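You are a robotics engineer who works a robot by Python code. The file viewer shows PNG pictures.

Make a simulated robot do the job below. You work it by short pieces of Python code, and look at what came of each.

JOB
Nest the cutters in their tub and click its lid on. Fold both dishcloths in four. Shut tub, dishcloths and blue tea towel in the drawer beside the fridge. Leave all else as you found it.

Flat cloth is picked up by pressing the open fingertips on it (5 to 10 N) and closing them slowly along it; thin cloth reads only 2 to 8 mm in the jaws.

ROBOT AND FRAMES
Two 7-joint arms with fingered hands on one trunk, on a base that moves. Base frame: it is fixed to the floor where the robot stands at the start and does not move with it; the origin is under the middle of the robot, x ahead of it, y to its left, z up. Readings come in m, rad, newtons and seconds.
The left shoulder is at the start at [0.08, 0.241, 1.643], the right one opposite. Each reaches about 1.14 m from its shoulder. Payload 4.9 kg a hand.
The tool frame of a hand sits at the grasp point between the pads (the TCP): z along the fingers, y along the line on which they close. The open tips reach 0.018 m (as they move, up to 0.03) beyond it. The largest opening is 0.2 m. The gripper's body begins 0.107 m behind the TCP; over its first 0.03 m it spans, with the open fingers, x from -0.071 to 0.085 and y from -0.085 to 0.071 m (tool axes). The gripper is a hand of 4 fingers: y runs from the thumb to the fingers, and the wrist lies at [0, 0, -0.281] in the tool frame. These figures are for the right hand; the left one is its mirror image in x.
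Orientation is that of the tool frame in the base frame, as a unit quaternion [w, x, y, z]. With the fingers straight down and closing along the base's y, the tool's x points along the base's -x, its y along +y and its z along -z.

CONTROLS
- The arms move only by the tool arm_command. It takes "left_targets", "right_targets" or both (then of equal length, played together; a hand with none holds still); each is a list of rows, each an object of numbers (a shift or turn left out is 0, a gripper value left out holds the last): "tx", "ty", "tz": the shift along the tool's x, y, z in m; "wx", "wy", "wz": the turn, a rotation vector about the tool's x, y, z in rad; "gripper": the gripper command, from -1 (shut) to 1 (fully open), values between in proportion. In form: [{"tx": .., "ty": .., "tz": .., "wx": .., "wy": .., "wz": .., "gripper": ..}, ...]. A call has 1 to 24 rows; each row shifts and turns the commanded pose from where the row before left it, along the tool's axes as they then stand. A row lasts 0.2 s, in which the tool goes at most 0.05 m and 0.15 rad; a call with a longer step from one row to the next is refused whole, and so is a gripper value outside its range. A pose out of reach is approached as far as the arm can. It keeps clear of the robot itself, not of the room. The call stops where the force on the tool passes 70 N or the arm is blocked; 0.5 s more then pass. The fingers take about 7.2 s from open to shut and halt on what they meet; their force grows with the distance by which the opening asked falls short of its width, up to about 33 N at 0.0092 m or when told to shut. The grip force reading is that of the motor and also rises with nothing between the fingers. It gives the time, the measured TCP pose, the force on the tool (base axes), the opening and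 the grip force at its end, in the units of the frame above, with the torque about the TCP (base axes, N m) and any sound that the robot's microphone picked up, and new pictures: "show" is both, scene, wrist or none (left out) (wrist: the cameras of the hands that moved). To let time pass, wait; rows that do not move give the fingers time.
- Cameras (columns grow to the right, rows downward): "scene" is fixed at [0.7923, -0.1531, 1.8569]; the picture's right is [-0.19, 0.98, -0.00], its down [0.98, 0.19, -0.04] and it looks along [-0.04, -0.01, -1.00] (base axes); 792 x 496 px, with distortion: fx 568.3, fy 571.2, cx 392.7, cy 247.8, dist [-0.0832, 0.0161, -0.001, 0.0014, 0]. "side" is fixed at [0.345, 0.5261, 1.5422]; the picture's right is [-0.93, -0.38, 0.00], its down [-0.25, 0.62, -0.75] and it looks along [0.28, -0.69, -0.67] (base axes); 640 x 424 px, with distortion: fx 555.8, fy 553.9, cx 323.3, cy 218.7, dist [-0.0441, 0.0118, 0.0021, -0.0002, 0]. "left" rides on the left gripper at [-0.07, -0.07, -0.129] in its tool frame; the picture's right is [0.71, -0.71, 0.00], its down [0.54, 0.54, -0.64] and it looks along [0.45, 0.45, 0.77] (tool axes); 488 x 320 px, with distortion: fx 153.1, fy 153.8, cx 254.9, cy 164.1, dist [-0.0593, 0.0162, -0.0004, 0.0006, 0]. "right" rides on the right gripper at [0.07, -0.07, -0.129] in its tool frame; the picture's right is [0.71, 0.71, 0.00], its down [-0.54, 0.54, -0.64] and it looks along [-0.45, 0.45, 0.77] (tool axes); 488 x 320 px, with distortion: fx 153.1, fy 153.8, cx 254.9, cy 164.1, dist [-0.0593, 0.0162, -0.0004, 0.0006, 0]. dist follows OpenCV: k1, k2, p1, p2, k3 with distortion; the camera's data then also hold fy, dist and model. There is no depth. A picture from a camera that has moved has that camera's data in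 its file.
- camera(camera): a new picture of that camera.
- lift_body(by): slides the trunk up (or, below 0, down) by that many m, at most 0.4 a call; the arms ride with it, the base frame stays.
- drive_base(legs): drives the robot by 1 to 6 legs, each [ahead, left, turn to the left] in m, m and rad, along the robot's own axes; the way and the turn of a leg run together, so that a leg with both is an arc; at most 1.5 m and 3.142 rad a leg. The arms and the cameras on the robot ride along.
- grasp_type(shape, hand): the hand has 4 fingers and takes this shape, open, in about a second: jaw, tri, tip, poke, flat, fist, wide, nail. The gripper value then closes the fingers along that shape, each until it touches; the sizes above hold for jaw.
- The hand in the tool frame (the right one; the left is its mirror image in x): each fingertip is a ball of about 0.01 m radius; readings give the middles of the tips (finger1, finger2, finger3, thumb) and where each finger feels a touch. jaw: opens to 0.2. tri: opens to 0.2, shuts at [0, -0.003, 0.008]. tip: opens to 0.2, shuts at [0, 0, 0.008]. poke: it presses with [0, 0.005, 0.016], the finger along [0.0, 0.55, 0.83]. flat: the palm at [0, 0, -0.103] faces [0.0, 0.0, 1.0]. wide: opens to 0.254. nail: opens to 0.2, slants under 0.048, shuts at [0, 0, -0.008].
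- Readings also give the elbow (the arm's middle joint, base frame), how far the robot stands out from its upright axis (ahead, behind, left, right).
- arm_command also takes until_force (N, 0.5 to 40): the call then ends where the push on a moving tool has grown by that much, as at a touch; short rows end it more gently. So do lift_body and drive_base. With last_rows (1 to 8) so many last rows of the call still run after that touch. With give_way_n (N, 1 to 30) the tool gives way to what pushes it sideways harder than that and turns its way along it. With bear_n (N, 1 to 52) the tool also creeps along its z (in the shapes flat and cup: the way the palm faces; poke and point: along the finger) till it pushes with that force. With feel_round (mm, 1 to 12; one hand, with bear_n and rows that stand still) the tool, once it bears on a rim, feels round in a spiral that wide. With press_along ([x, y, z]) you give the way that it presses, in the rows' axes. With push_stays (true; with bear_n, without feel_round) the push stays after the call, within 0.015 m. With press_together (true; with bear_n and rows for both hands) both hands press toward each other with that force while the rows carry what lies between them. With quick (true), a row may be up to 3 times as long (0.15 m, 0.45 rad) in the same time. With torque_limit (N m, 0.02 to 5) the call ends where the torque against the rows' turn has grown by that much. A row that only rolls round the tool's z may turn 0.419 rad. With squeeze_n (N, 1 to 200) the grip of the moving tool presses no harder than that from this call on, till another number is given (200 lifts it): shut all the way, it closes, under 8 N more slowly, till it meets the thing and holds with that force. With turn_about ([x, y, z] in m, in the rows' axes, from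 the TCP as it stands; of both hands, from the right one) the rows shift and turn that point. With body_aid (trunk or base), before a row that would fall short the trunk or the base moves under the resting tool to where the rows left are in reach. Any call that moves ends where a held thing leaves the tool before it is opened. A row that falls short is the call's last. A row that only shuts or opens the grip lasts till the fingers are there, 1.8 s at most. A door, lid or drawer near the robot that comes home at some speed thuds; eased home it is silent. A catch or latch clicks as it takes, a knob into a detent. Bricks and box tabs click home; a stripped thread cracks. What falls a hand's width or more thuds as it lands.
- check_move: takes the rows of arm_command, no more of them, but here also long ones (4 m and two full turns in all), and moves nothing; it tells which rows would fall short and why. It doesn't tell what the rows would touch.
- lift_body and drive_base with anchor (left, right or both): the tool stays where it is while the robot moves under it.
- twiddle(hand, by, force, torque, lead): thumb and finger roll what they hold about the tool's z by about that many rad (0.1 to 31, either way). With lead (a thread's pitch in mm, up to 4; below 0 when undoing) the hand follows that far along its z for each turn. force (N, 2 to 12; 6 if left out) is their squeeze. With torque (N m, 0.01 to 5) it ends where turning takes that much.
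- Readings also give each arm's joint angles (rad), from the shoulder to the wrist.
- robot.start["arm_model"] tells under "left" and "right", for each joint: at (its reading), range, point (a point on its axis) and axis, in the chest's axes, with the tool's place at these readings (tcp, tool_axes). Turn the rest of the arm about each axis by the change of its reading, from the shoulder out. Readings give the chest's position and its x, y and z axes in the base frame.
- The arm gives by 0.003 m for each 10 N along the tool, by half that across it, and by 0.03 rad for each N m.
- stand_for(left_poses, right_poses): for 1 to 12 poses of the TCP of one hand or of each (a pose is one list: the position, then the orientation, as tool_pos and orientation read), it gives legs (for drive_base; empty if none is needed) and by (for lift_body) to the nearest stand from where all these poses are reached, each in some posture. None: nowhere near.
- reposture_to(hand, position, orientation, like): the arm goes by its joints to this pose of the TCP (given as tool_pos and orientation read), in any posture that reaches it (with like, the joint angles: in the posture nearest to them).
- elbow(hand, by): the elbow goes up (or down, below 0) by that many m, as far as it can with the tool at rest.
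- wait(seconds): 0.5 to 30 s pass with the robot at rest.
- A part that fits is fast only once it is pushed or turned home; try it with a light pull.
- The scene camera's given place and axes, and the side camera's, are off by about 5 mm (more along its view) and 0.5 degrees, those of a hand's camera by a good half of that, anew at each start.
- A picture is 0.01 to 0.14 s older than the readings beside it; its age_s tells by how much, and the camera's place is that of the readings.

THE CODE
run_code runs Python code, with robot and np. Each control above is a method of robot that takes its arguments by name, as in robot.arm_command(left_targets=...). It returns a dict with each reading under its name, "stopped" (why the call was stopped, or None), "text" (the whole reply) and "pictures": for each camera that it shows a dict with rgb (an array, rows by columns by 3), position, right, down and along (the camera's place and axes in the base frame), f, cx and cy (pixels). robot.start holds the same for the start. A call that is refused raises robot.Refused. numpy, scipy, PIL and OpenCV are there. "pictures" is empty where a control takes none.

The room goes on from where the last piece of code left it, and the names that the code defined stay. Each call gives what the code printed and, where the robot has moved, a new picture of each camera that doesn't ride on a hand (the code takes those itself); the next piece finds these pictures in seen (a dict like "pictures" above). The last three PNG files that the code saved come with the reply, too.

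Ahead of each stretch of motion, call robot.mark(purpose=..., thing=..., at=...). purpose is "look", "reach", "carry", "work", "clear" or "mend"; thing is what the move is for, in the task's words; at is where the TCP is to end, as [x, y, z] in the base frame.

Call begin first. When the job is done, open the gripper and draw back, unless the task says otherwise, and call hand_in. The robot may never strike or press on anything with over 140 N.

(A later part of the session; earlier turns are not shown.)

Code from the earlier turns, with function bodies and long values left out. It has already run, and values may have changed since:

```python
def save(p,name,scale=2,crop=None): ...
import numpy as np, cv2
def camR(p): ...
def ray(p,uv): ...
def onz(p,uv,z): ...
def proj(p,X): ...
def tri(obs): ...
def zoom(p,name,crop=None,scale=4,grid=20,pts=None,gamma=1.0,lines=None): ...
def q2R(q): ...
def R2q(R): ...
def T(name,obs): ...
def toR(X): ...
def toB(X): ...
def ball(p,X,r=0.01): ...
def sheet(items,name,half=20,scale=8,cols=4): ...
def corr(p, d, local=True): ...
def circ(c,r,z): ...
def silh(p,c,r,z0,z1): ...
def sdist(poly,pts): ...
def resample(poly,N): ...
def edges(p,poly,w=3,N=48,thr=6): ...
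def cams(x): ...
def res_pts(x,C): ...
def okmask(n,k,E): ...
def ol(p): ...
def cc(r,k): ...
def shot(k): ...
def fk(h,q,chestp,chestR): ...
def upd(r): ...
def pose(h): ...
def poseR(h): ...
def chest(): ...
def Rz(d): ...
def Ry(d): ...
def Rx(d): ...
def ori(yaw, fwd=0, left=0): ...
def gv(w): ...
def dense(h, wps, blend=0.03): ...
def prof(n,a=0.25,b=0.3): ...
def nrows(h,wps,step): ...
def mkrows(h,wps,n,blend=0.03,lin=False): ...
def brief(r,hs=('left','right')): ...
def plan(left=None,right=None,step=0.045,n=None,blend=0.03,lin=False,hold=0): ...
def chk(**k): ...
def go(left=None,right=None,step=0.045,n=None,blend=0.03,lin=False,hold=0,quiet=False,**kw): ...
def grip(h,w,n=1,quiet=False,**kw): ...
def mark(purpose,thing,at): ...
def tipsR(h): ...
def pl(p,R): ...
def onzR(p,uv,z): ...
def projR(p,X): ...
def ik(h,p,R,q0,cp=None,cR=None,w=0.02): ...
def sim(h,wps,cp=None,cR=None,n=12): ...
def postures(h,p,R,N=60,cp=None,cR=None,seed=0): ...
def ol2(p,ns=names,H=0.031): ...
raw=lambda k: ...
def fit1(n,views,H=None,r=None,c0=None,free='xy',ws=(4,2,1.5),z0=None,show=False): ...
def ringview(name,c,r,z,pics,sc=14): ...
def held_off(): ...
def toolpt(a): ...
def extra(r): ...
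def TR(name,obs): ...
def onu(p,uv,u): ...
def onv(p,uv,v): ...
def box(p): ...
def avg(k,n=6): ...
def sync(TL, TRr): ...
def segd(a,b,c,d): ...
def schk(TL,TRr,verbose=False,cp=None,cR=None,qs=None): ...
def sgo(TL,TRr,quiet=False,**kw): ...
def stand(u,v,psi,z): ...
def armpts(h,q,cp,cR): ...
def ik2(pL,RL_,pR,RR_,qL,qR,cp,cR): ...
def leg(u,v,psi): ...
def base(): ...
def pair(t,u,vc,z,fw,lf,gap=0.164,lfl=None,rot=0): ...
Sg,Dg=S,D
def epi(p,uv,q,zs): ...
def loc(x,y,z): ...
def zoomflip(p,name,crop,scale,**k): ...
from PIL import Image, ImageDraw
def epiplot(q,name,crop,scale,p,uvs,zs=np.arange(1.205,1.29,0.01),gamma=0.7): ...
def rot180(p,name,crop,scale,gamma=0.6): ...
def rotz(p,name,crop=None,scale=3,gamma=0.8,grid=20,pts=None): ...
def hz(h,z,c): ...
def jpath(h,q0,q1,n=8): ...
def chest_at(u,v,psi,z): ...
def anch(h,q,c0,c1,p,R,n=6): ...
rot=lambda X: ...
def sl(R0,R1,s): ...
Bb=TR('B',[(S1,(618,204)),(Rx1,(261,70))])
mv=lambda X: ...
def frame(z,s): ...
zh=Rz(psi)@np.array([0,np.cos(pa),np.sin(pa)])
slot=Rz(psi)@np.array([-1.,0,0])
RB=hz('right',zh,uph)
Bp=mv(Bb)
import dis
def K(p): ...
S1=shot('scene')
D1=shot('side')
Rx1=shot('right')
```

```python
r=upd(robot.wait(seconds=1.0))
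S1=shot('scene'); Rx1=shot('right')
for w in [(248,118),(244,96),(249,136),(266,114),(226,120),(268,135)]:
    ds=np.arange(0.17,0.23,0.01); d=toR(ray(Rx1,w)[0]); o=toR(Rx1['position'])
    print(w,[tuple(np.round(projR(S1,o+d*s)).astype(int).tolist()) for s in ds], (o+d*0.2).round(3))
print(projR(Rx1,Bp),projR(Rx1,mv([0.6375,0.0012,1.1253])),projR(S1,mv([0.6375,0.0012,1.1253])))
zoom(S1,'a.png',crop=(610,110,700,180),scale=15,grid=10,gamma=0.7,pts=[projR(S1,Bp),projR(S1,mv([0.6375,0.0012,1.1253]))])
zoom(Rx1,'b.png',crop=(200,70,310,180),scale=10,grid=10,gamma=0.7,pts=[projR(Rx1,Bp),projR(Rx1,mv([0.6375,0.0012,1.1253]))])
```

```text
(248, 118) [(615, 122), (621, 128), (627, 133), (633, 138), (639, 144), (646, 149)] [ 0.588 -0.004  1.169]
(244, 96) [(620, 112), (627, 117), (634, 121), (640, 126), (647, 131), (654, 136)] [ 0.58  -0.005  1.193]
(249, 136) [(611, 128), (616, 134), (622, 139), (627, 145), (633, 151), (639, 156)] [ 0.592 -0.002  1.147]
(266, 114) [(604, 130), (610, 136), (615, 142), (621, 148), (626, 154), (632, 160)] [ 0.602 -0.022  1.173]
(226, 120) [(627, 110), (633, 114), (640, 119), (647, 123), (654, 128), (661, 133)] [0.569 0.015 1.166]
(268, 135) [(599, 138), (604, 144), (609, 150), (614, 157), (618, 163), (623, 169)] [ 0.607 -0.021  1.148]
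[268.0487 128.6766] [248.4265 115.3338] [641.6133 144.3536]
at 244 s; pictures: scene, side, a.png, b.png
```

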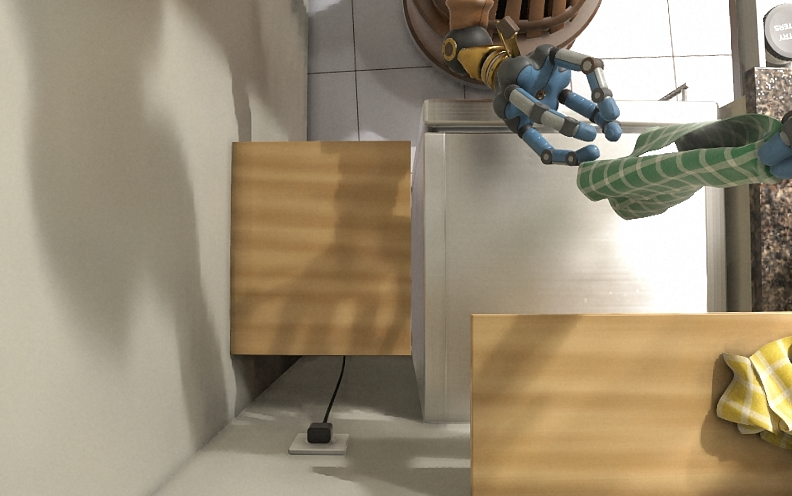

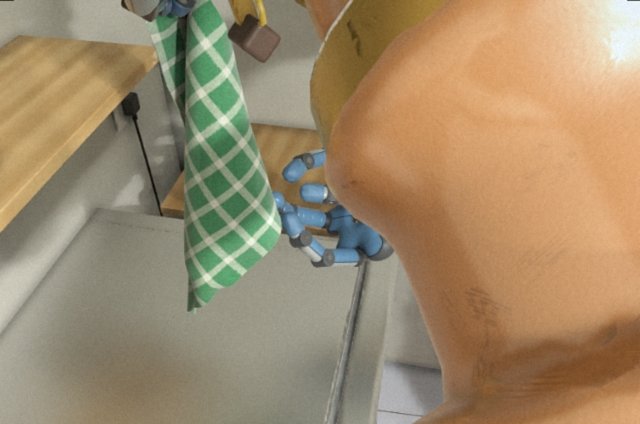

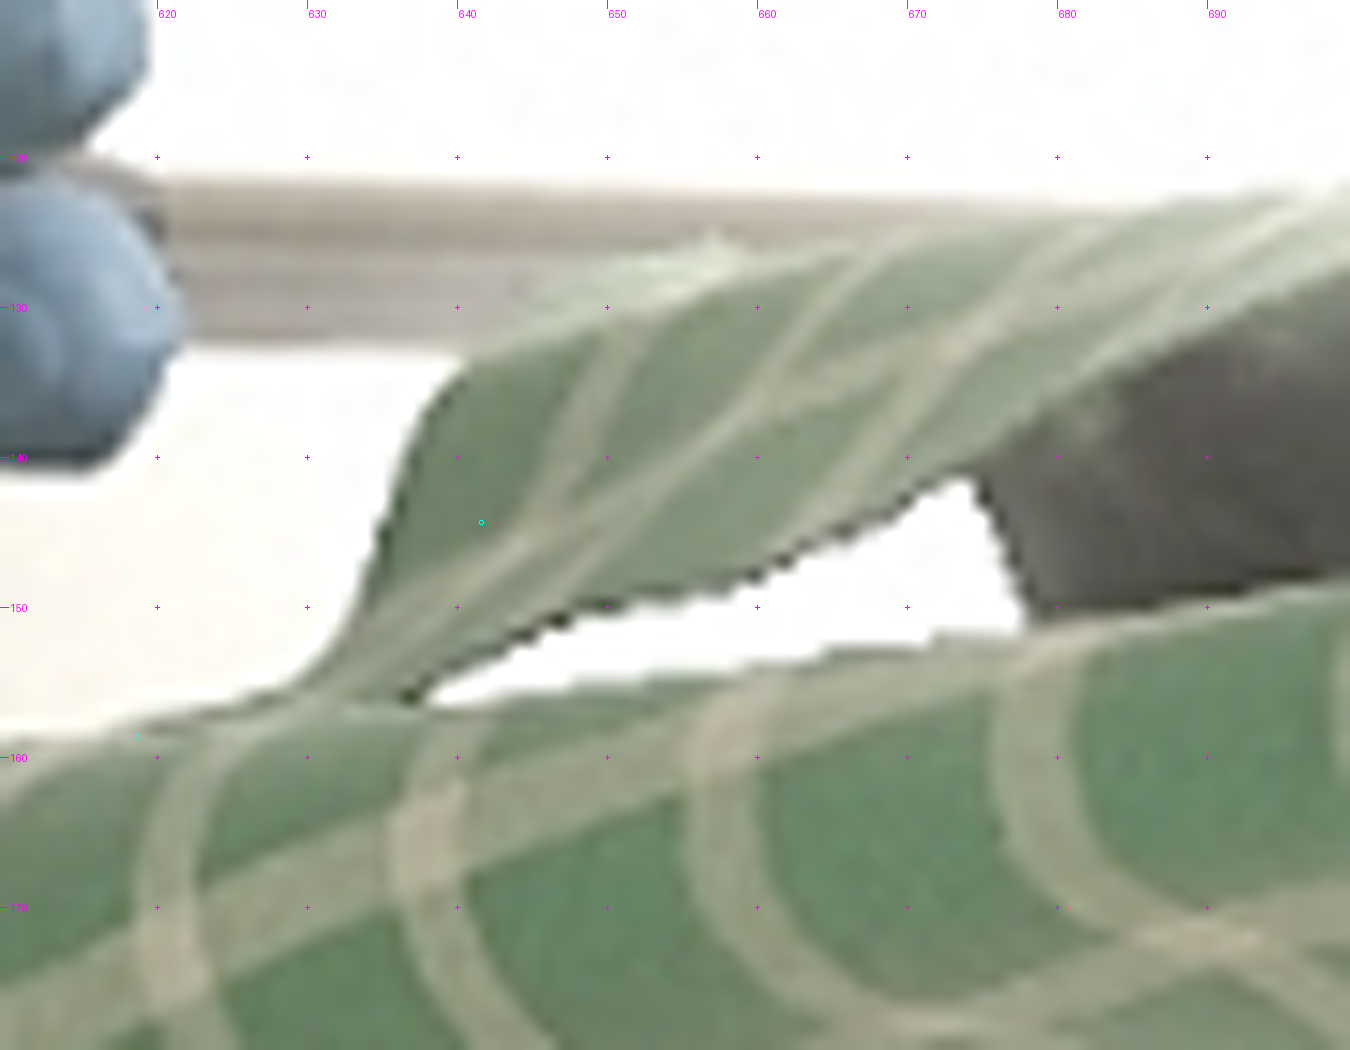

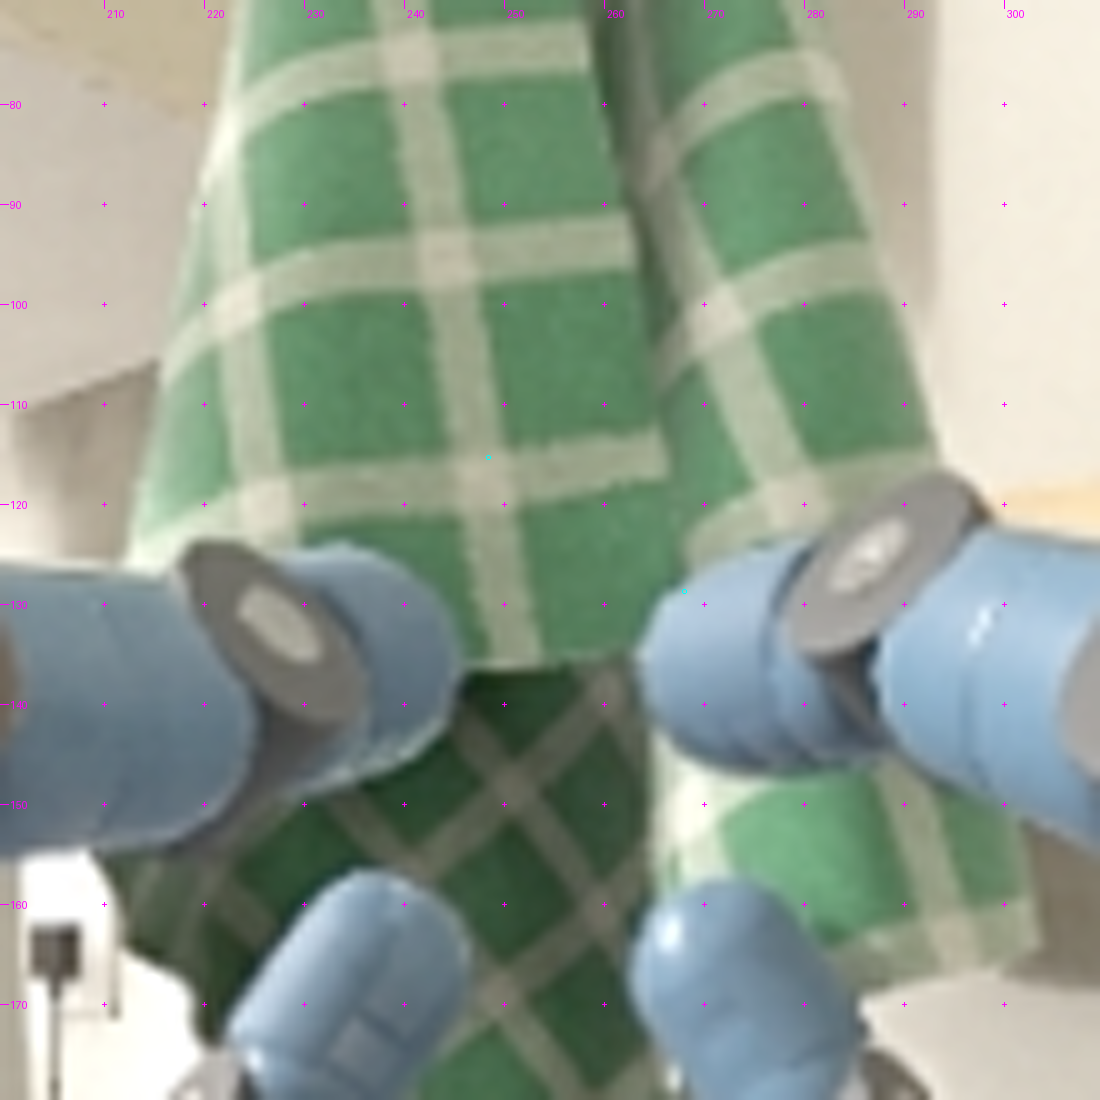

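```python
d=toR(ray(Rx1,(251.5,121))[0]); Pc=toR(Rx1['position'])+0.214*d; print(Pc)
tcp=Pc-0.008*zh
mark('reach','green dishcloth',list(tcp))
r=go(right=[(tcp-[0,0,0.03],RB,0.032),(tcp,RB,0.032)],n=7,blend=0.012)
S1=shot('scene'); Rx1=shot('right')
zoom(S1,'a.png',crop=(570,90,720,210),scale=8,grid=10,gamma=0.7)
zoom(Rx1,'b.png',crop=(180,80,330,230),scale=7,grid=10,gamma=0.7)
```

```text
[0.6021 0.0023 1.168 ]
t=245.7 stopped: None {}
  right pos [ 0.5976 -0.0013  1.1639] F [-1.2 -0.4  1.8] w 0.0319 gf 0.0 elb [ 0.032 -0.167  1.153] {}
at 247 s; pictures: scene, side, a.png, b.png
```

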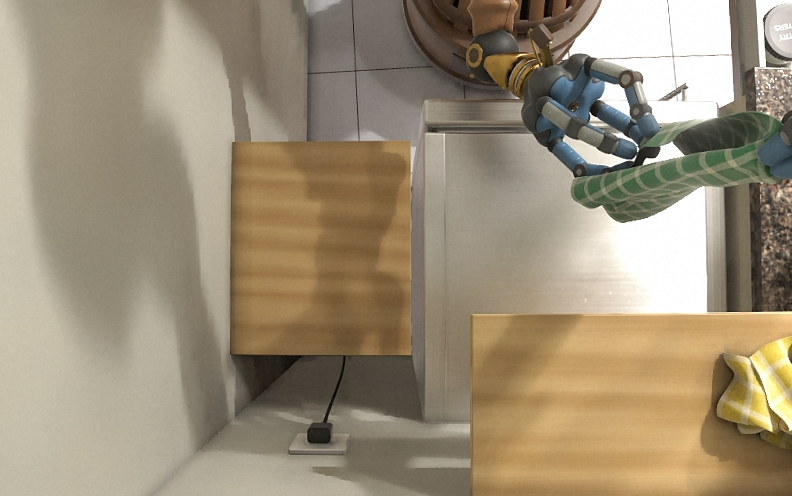

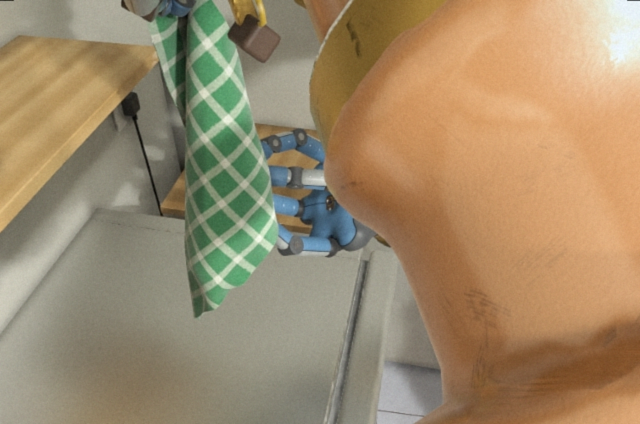

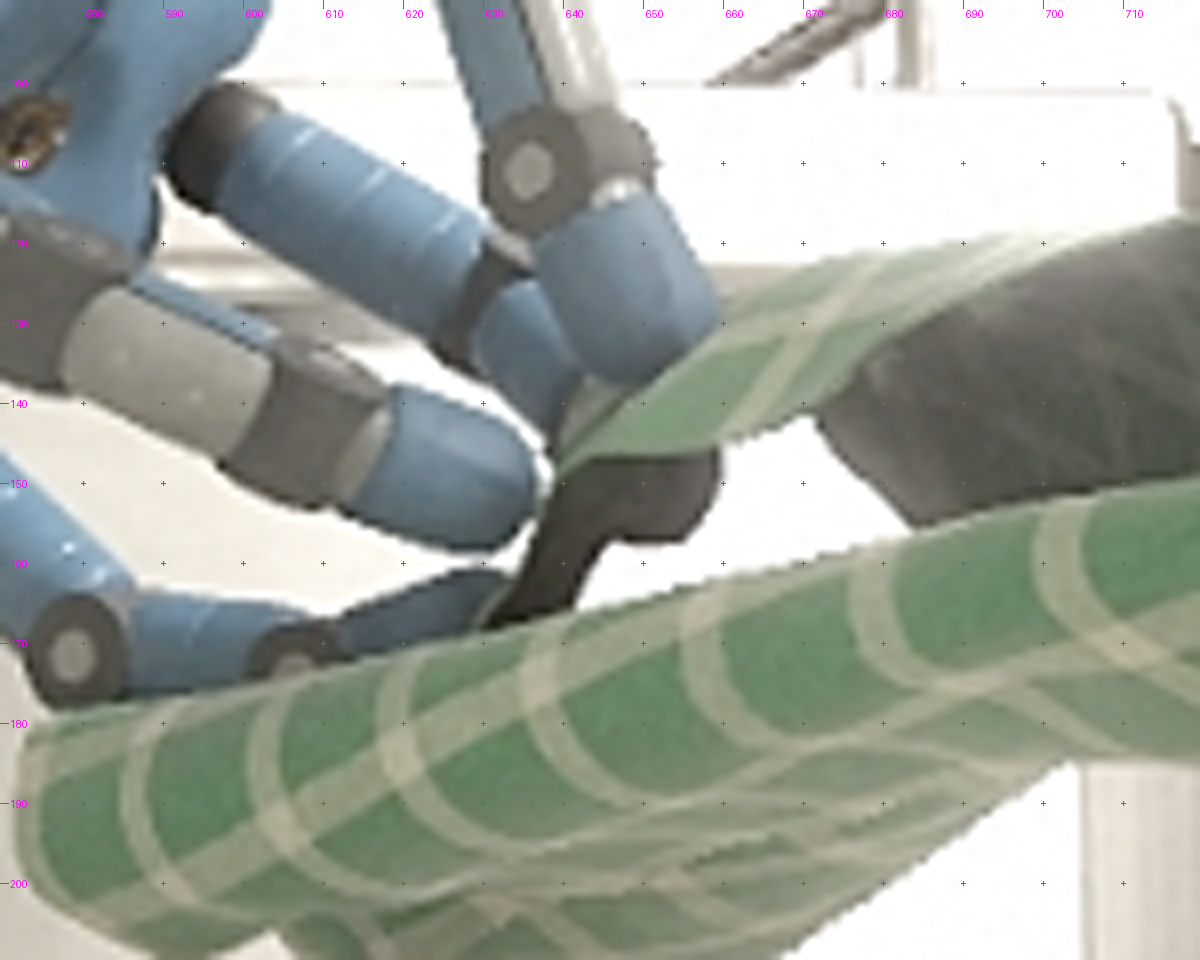

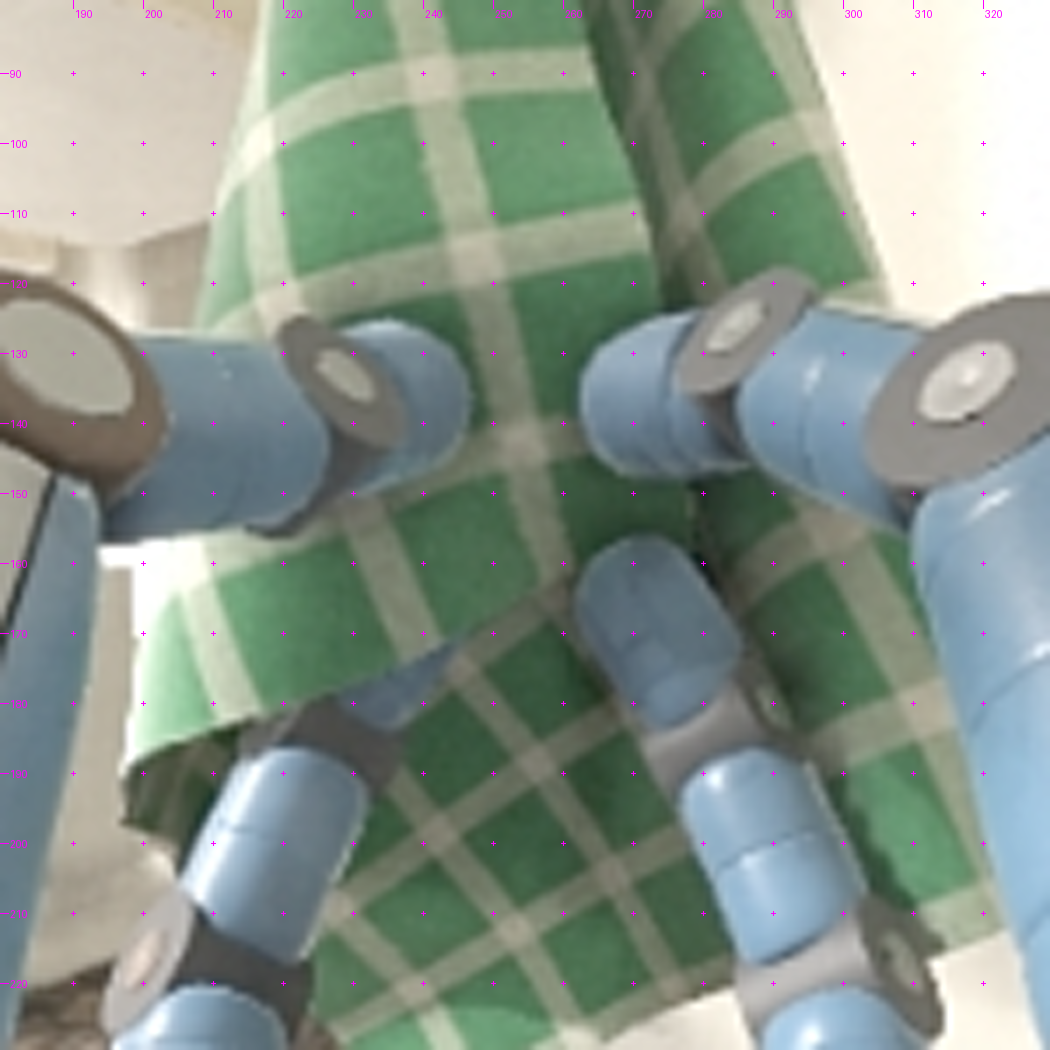

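```python
r=upd(robot.arm_command(right_targets=[dict(gripper=-1)],squeeze_n=20)); brief(r,['right'])
S1=shot('scene'); Rx1=shot('right')
zoom(S1,'a.png',crop=(570,90,720,210),scale=8,grid=10,gamma=0.7)
zoom(Rx1,'b.png',crop=(180,80,330,230),scale=7,grid=10,gamma=0.7)
```

```text
t=250.4 stopped: None {}
  right pos [ 0.5975 -0.0017  1.1637] F [-1.3 -0.4  1.8] w 0.0 gf 20.1 elb [ 0.032 -0.166  1.153] {}
at 252 s; pictures: scene, side, a.png, b.png
```

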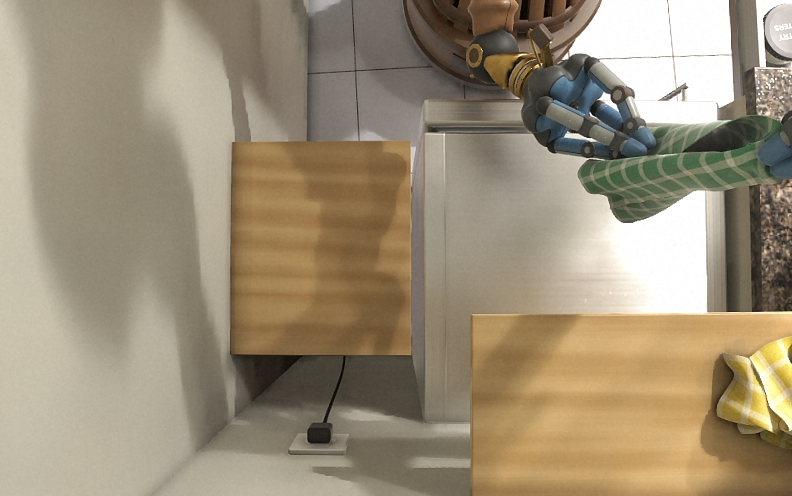

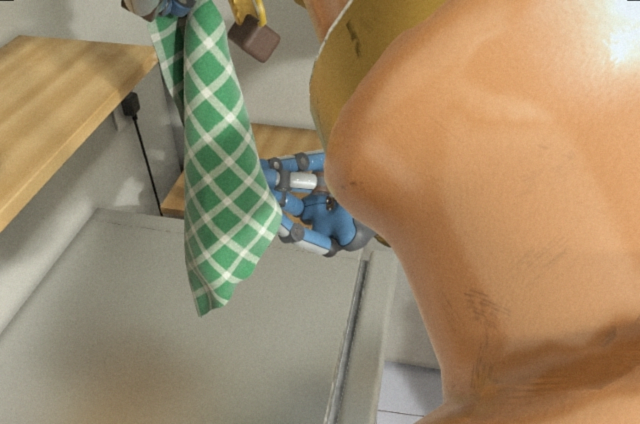

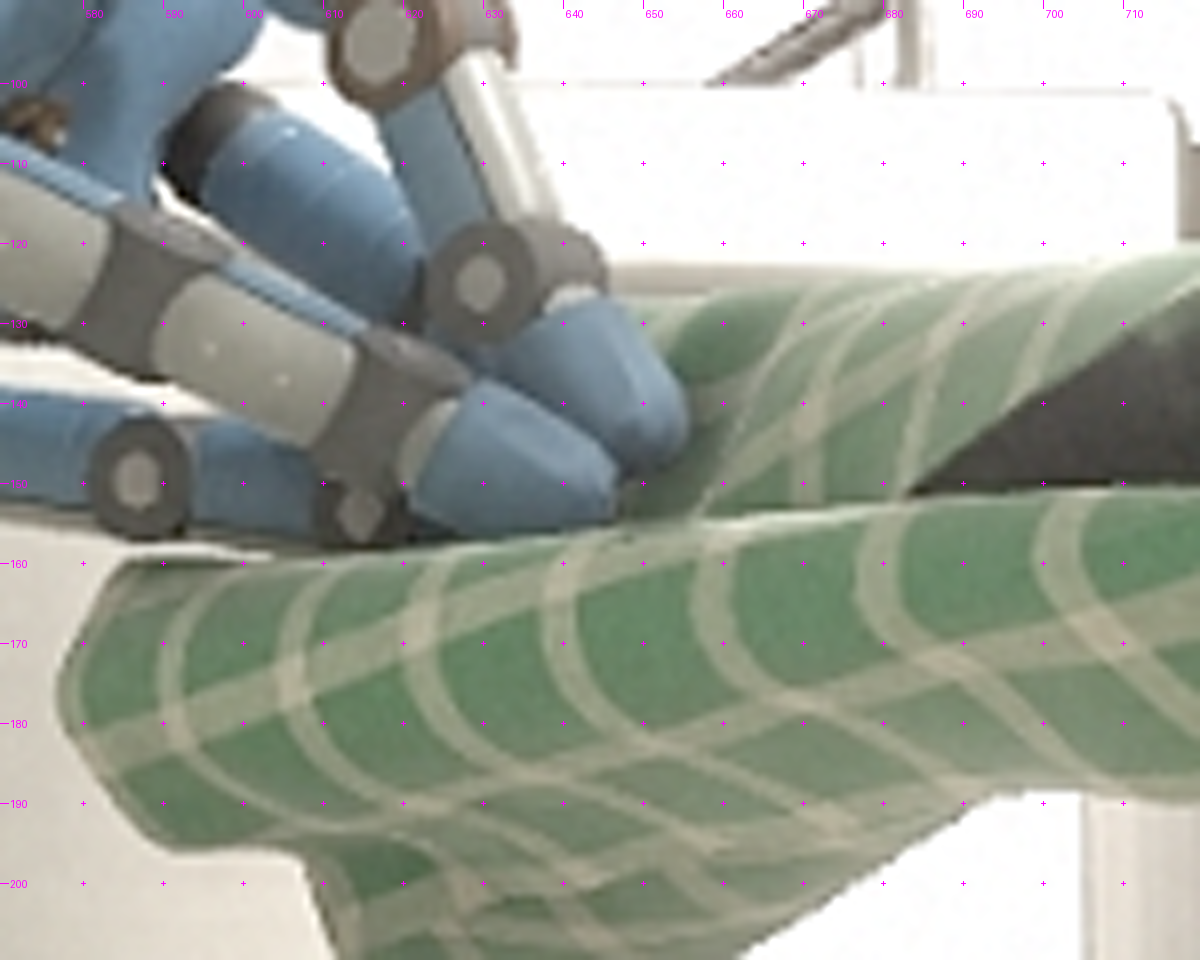

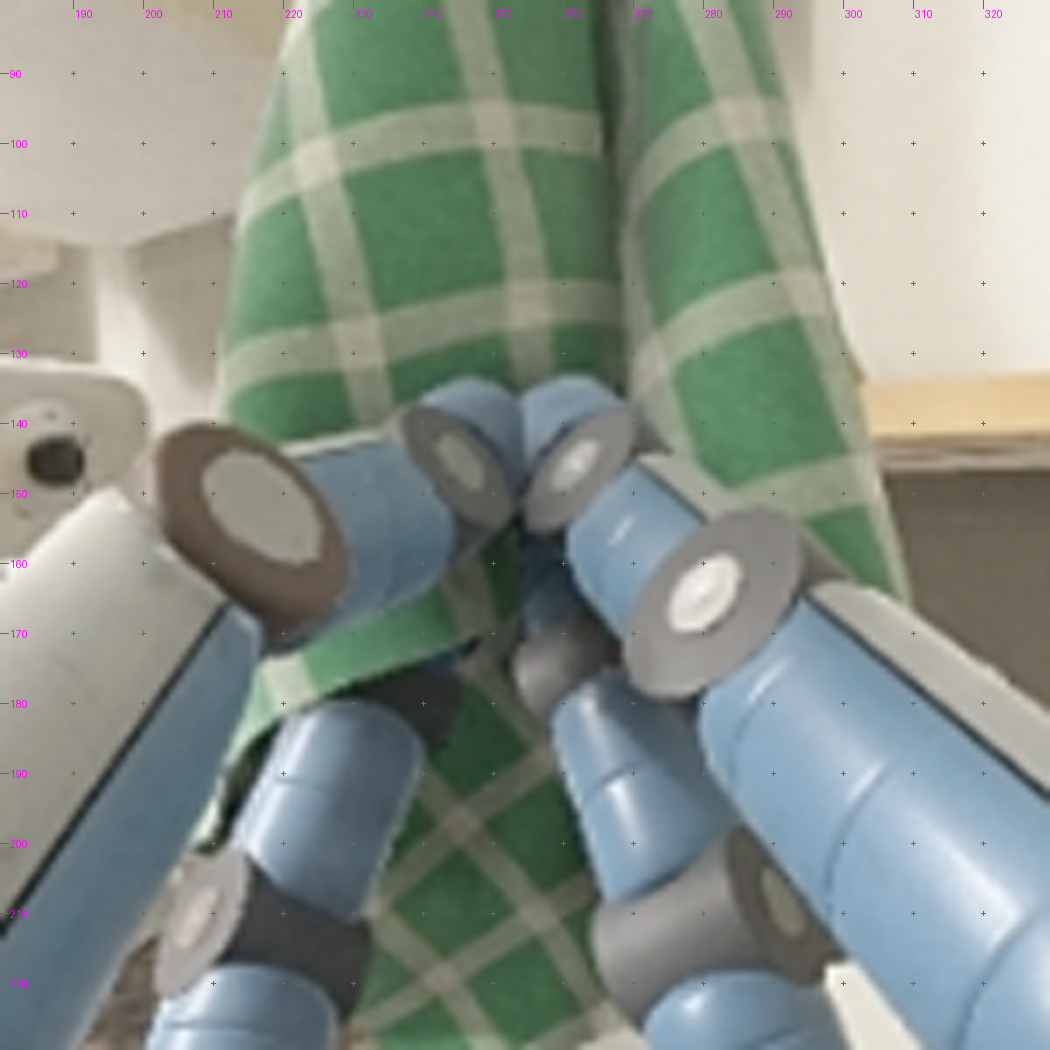

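```python
KB=frame(zh,slot).T@RB
def RRb(z,s): return frame(z,s)@KB
def tcpof(P,R): return np.array(P,float)-0.011*R[:,2]
RLh=ori(-135,25); RRh=RRb([0.45,0.72,-0.52],[0,0,-1])
l0,RL0=poseR('left'); r0,RR0=poseR('right')
print(np.linalg.norm(l0+0.011*RL0[:,2]-r0-0.011*RR0[:,2]))
TL=[(8,tcpof([0.615,0.075,1.29],sl(RL0,RLh,.5)),sl(RL0,RLh,.5),None),(16,tcpof([0.56,0.11,1.145],RLh),RLh,None)]
TRr=[(8,tcpof([0.57,-0.075,1.17],sl(RR0,RRh,.5)),sl(RR0,RRh,.5),None),(16,tcpof([0.56,-0.108,1.145],RRh),RRh,None)]
q=schk(TL,TRr,verbose=4)
def gaps(TL,TRr):
    o=sync(TL,TRr); return [round(float(np.linalg.norm(a[0]+.011*a[1][:,2]-b[0]-.011*b[1][:,2])),3) for a,b in zip(o['left'][1],o['right'][1])]
print(gaps(TL,TRr))
```

```text
0.21884543652300015
left 16 max step 0.026 0.077
right 16 max step 0.015 0.157
min hand gap 0.263
['every row is in reach']
4  [0.63 0.06 1.36] [ 0.7  1.1 -1.3  1.9  1.  -1.3 -0.4] 0.00 el [0.28 0.5  1.41] | [ 0.58 -0.04  1.17] [-0.6  0.1  0.8  1.3  2.  -1.2  0. ] 0.00 el [ 0.03 -0.18  1.15] | 0.66
8  [0.61 0.08 1.3 ] [ 0.7  1.1 -1.3  2.   0.8 -1.5 -0.1] 0.00 el [0.27 0.49 1.38] | [ 0.57 -0.08  1.17] [-0.4  0.2  0.8  1.5  1.5 -1.5 -0. ] 0.00 el [ 0.05 -0.2   1.15] | 0.61
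12  [0.58 0.1  1.21] [ 0.7  1.  -1.4  2.   0.6 -1.6  0.1] 0.00 el [0.26 0.48 1.34] | [ 0.56 -0.11  1.16] [-0.4  0.2  0.7  1.7  1.1 -1.6 -0.2] 0.00 el [ 0.06 -0.2   1.16] | 0.51
16  [0.56 0.11 1.15] [ 0.7  0.9 -1.5  2.   0.6 -1.7  0.3] 0.00 el [0.24 0.46 1.31] | [ 0.56 -0.12  1.15] [-0.4  0.2  0.7  1.9  0.9 -1.6 -0.3] 0.00 el [ 0.06 -0.2   1.16] | 0.44
[0.217, 0.213, 0.207, 0.202, 0.199, 0.197, 0.198, 0.197, 0.196, 0.195, 0.197, 0.2, 0.206, 0.212, 0.216, 0.218]
at 252 s; pictures: scene, side
```

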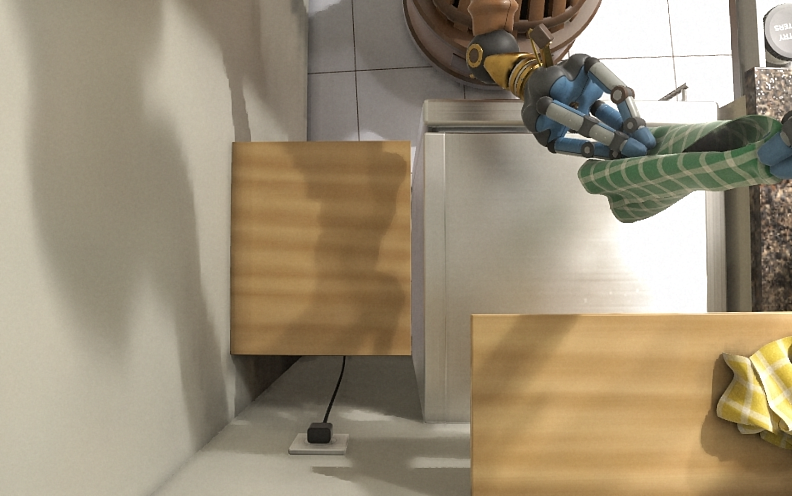

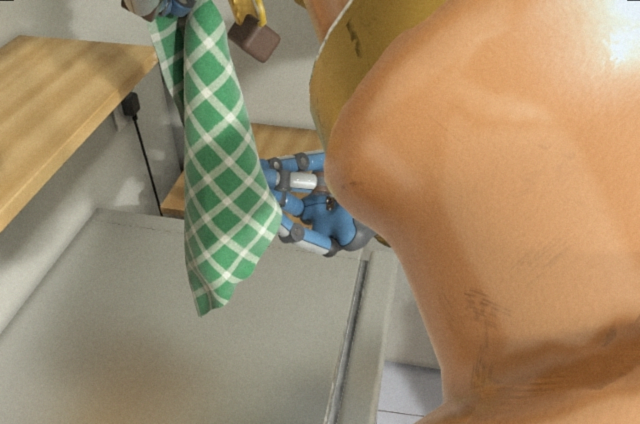

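```python
TL=[(9,)+TL[0][1:],(18,)+TL[1][1:]]; TRr=[(9,)+TRr[0][1:],(18,)+TRr[1][1:]]
mark('work','green dishcloth',list(TL[-1][1]))
r=sgo(TL,TRr)
```

```text
t=256.3 stopped: None {}
  left pos [0.5555 0.1112 1.1553] F [ 0.7 -1.1  0.5] w 0.0 gf 19.8 elb [0.238 0.464 1.317] {}
  right pos [ 0.5543 -0.1152  1.1507] F [-0.4 -0.2  1.8] w 0.0 gf 19.7 elb [ 0.05  -0.203  1.155] {}
at 257 s; pictures: scene, side
```

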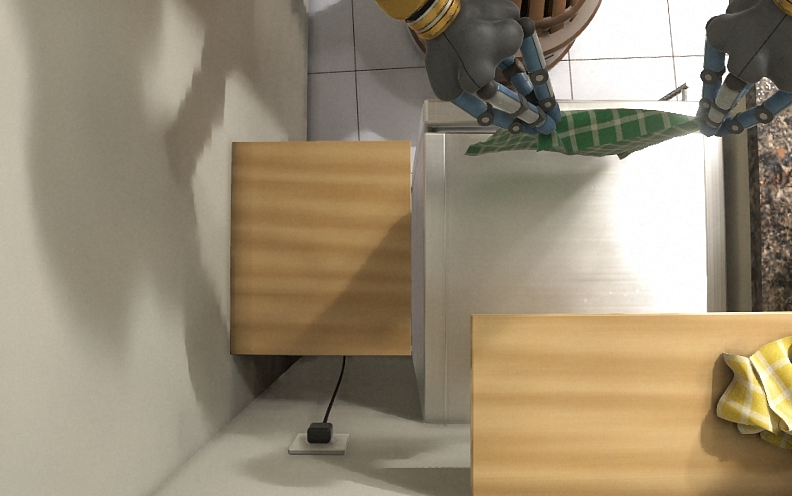

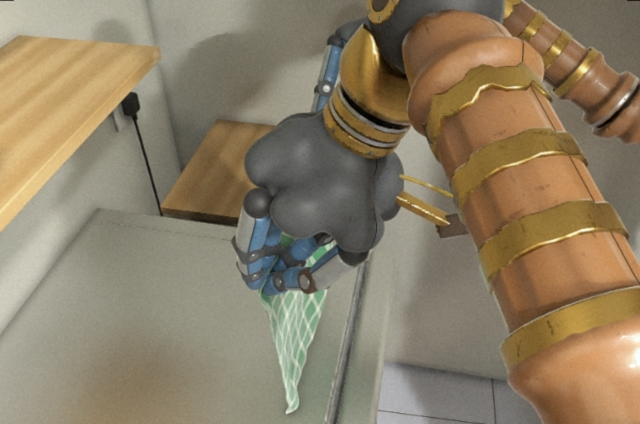

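```python
S1=shot('scene'); D1=shot('side'); Rx1=shot('right'); Lx=shot('left')
zoom(S1,'a.png',crop=(480,40,792,230),scale=4,grid=20,gamma=0.7)
def both(name,ps,scale=2,gamma=0.8):
    im=np.concatenate([p['rgb'] for p in ps],1); I=Image.fromarray((255*(im/255.)**gamma).astype(np.uint8)); I.resize((int(I.width*scale),int(I.height*scale)),Image.LANCZOS).save(name)
both('b.png',[Lx,Rx1],1.6)
zoom(D1,'c.png',crop=(150,80,450,424),scale=3,grid=20,gamma=0.8)
```

```text
at 257 s; pictures: a.png, b.png, c.png
```

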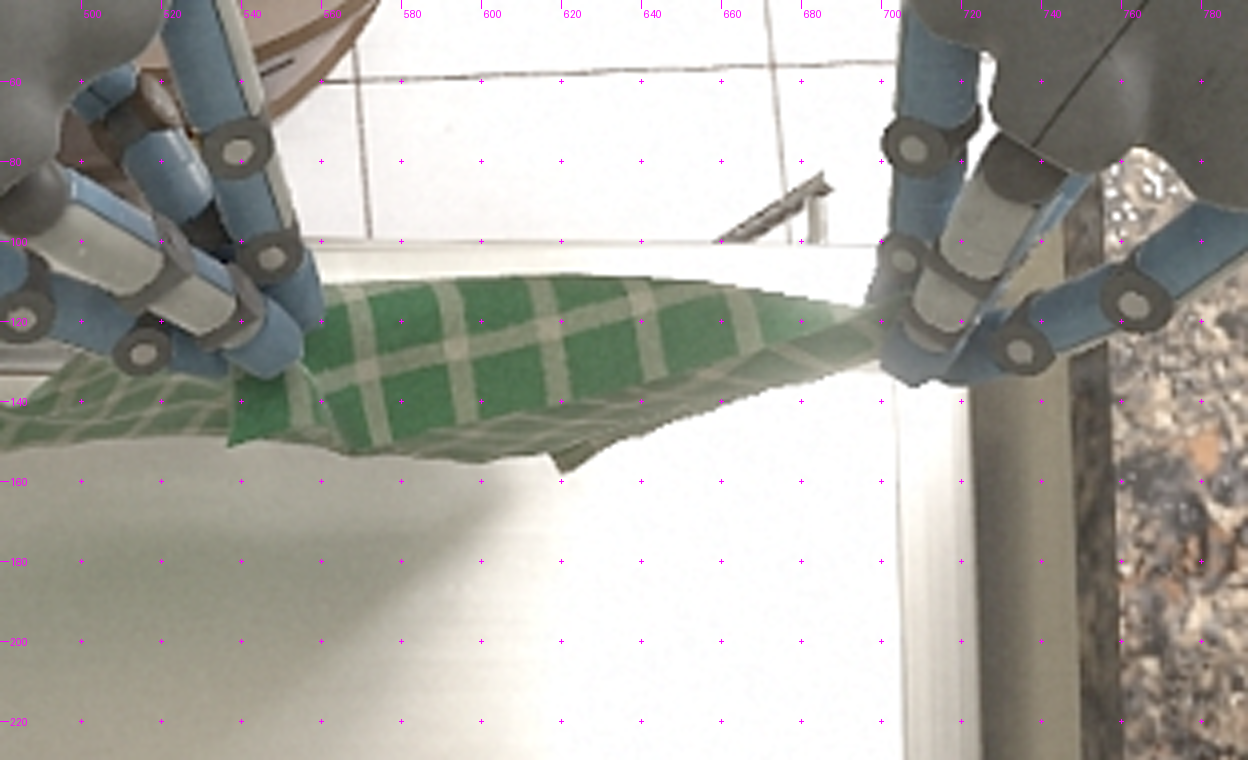

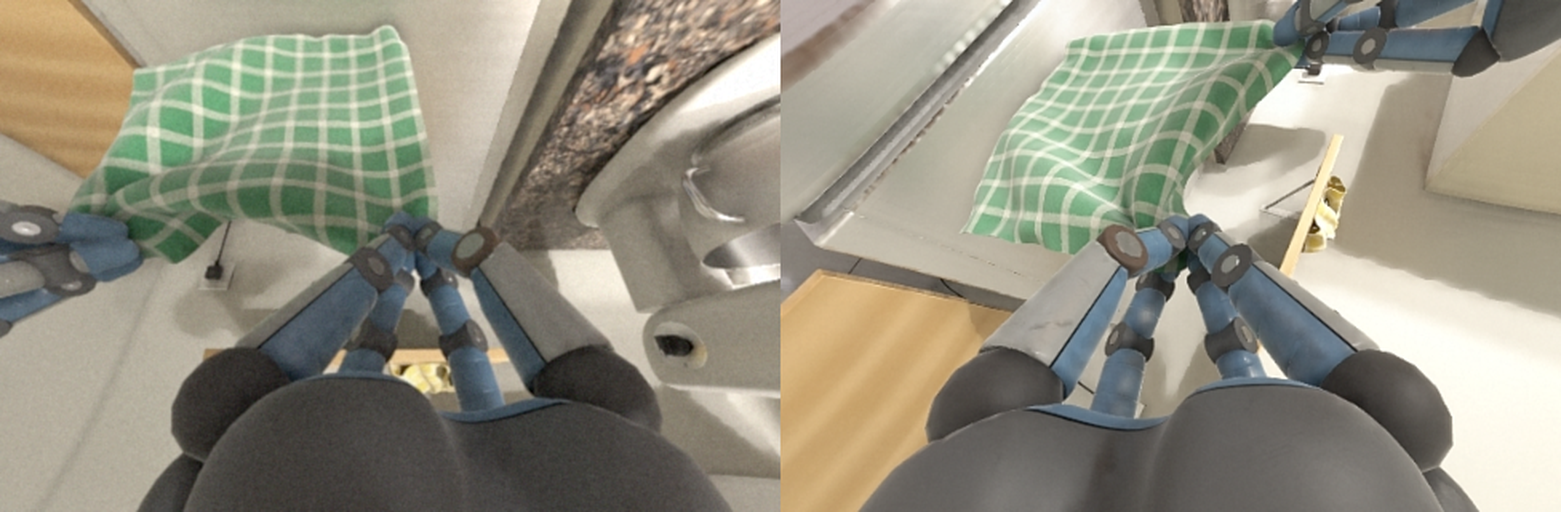

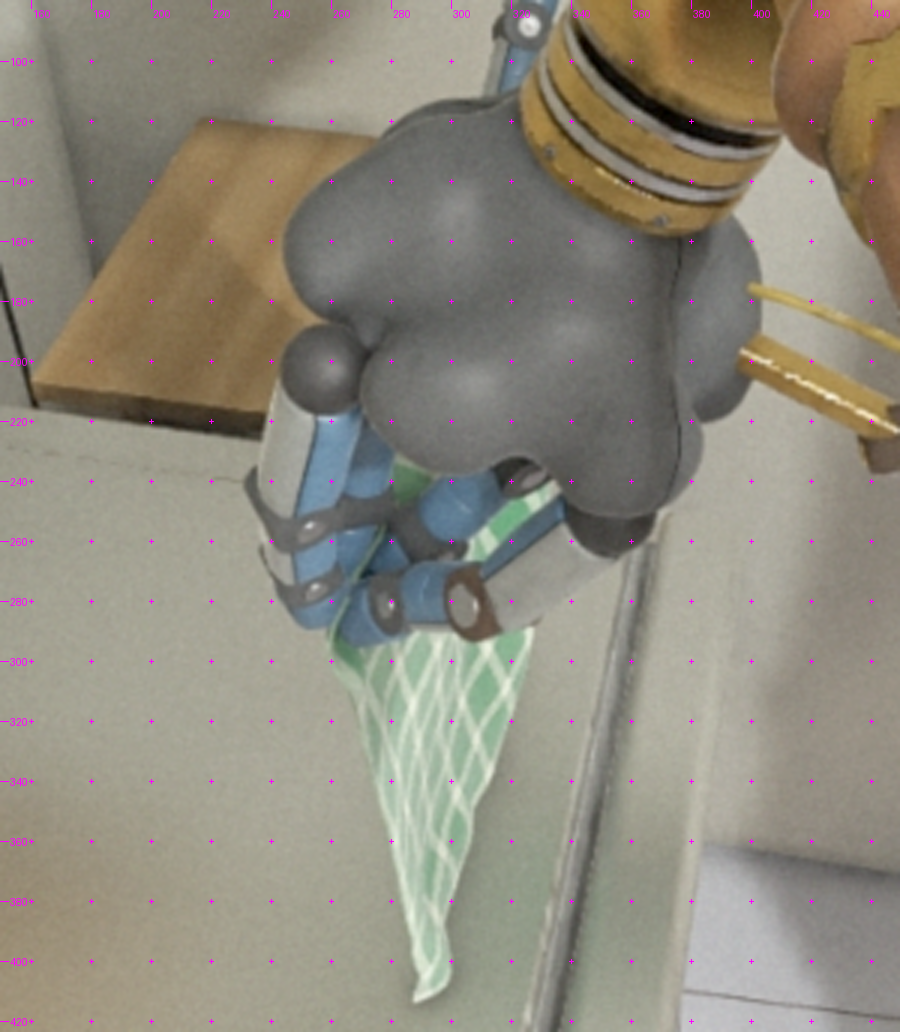

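```python
S1=avg('scene',3); Rx1=avg('right',3); Lx=avg('left',4)
zoom(S1,'a.png',crop=(455,90,725,175),scale=6,grid=10,gamma=0.7)
zoom(Lx,'b.png',crop=(20,0,300,200),scale=5,grid=20,gamma=0.8)
zoom(Rx1,'c.png',crop=(100,0,340,200),scale=6,grid=20,gamma=0.8)
```

```text
at 257 s; pictures: a.png, b.png, c.png
```

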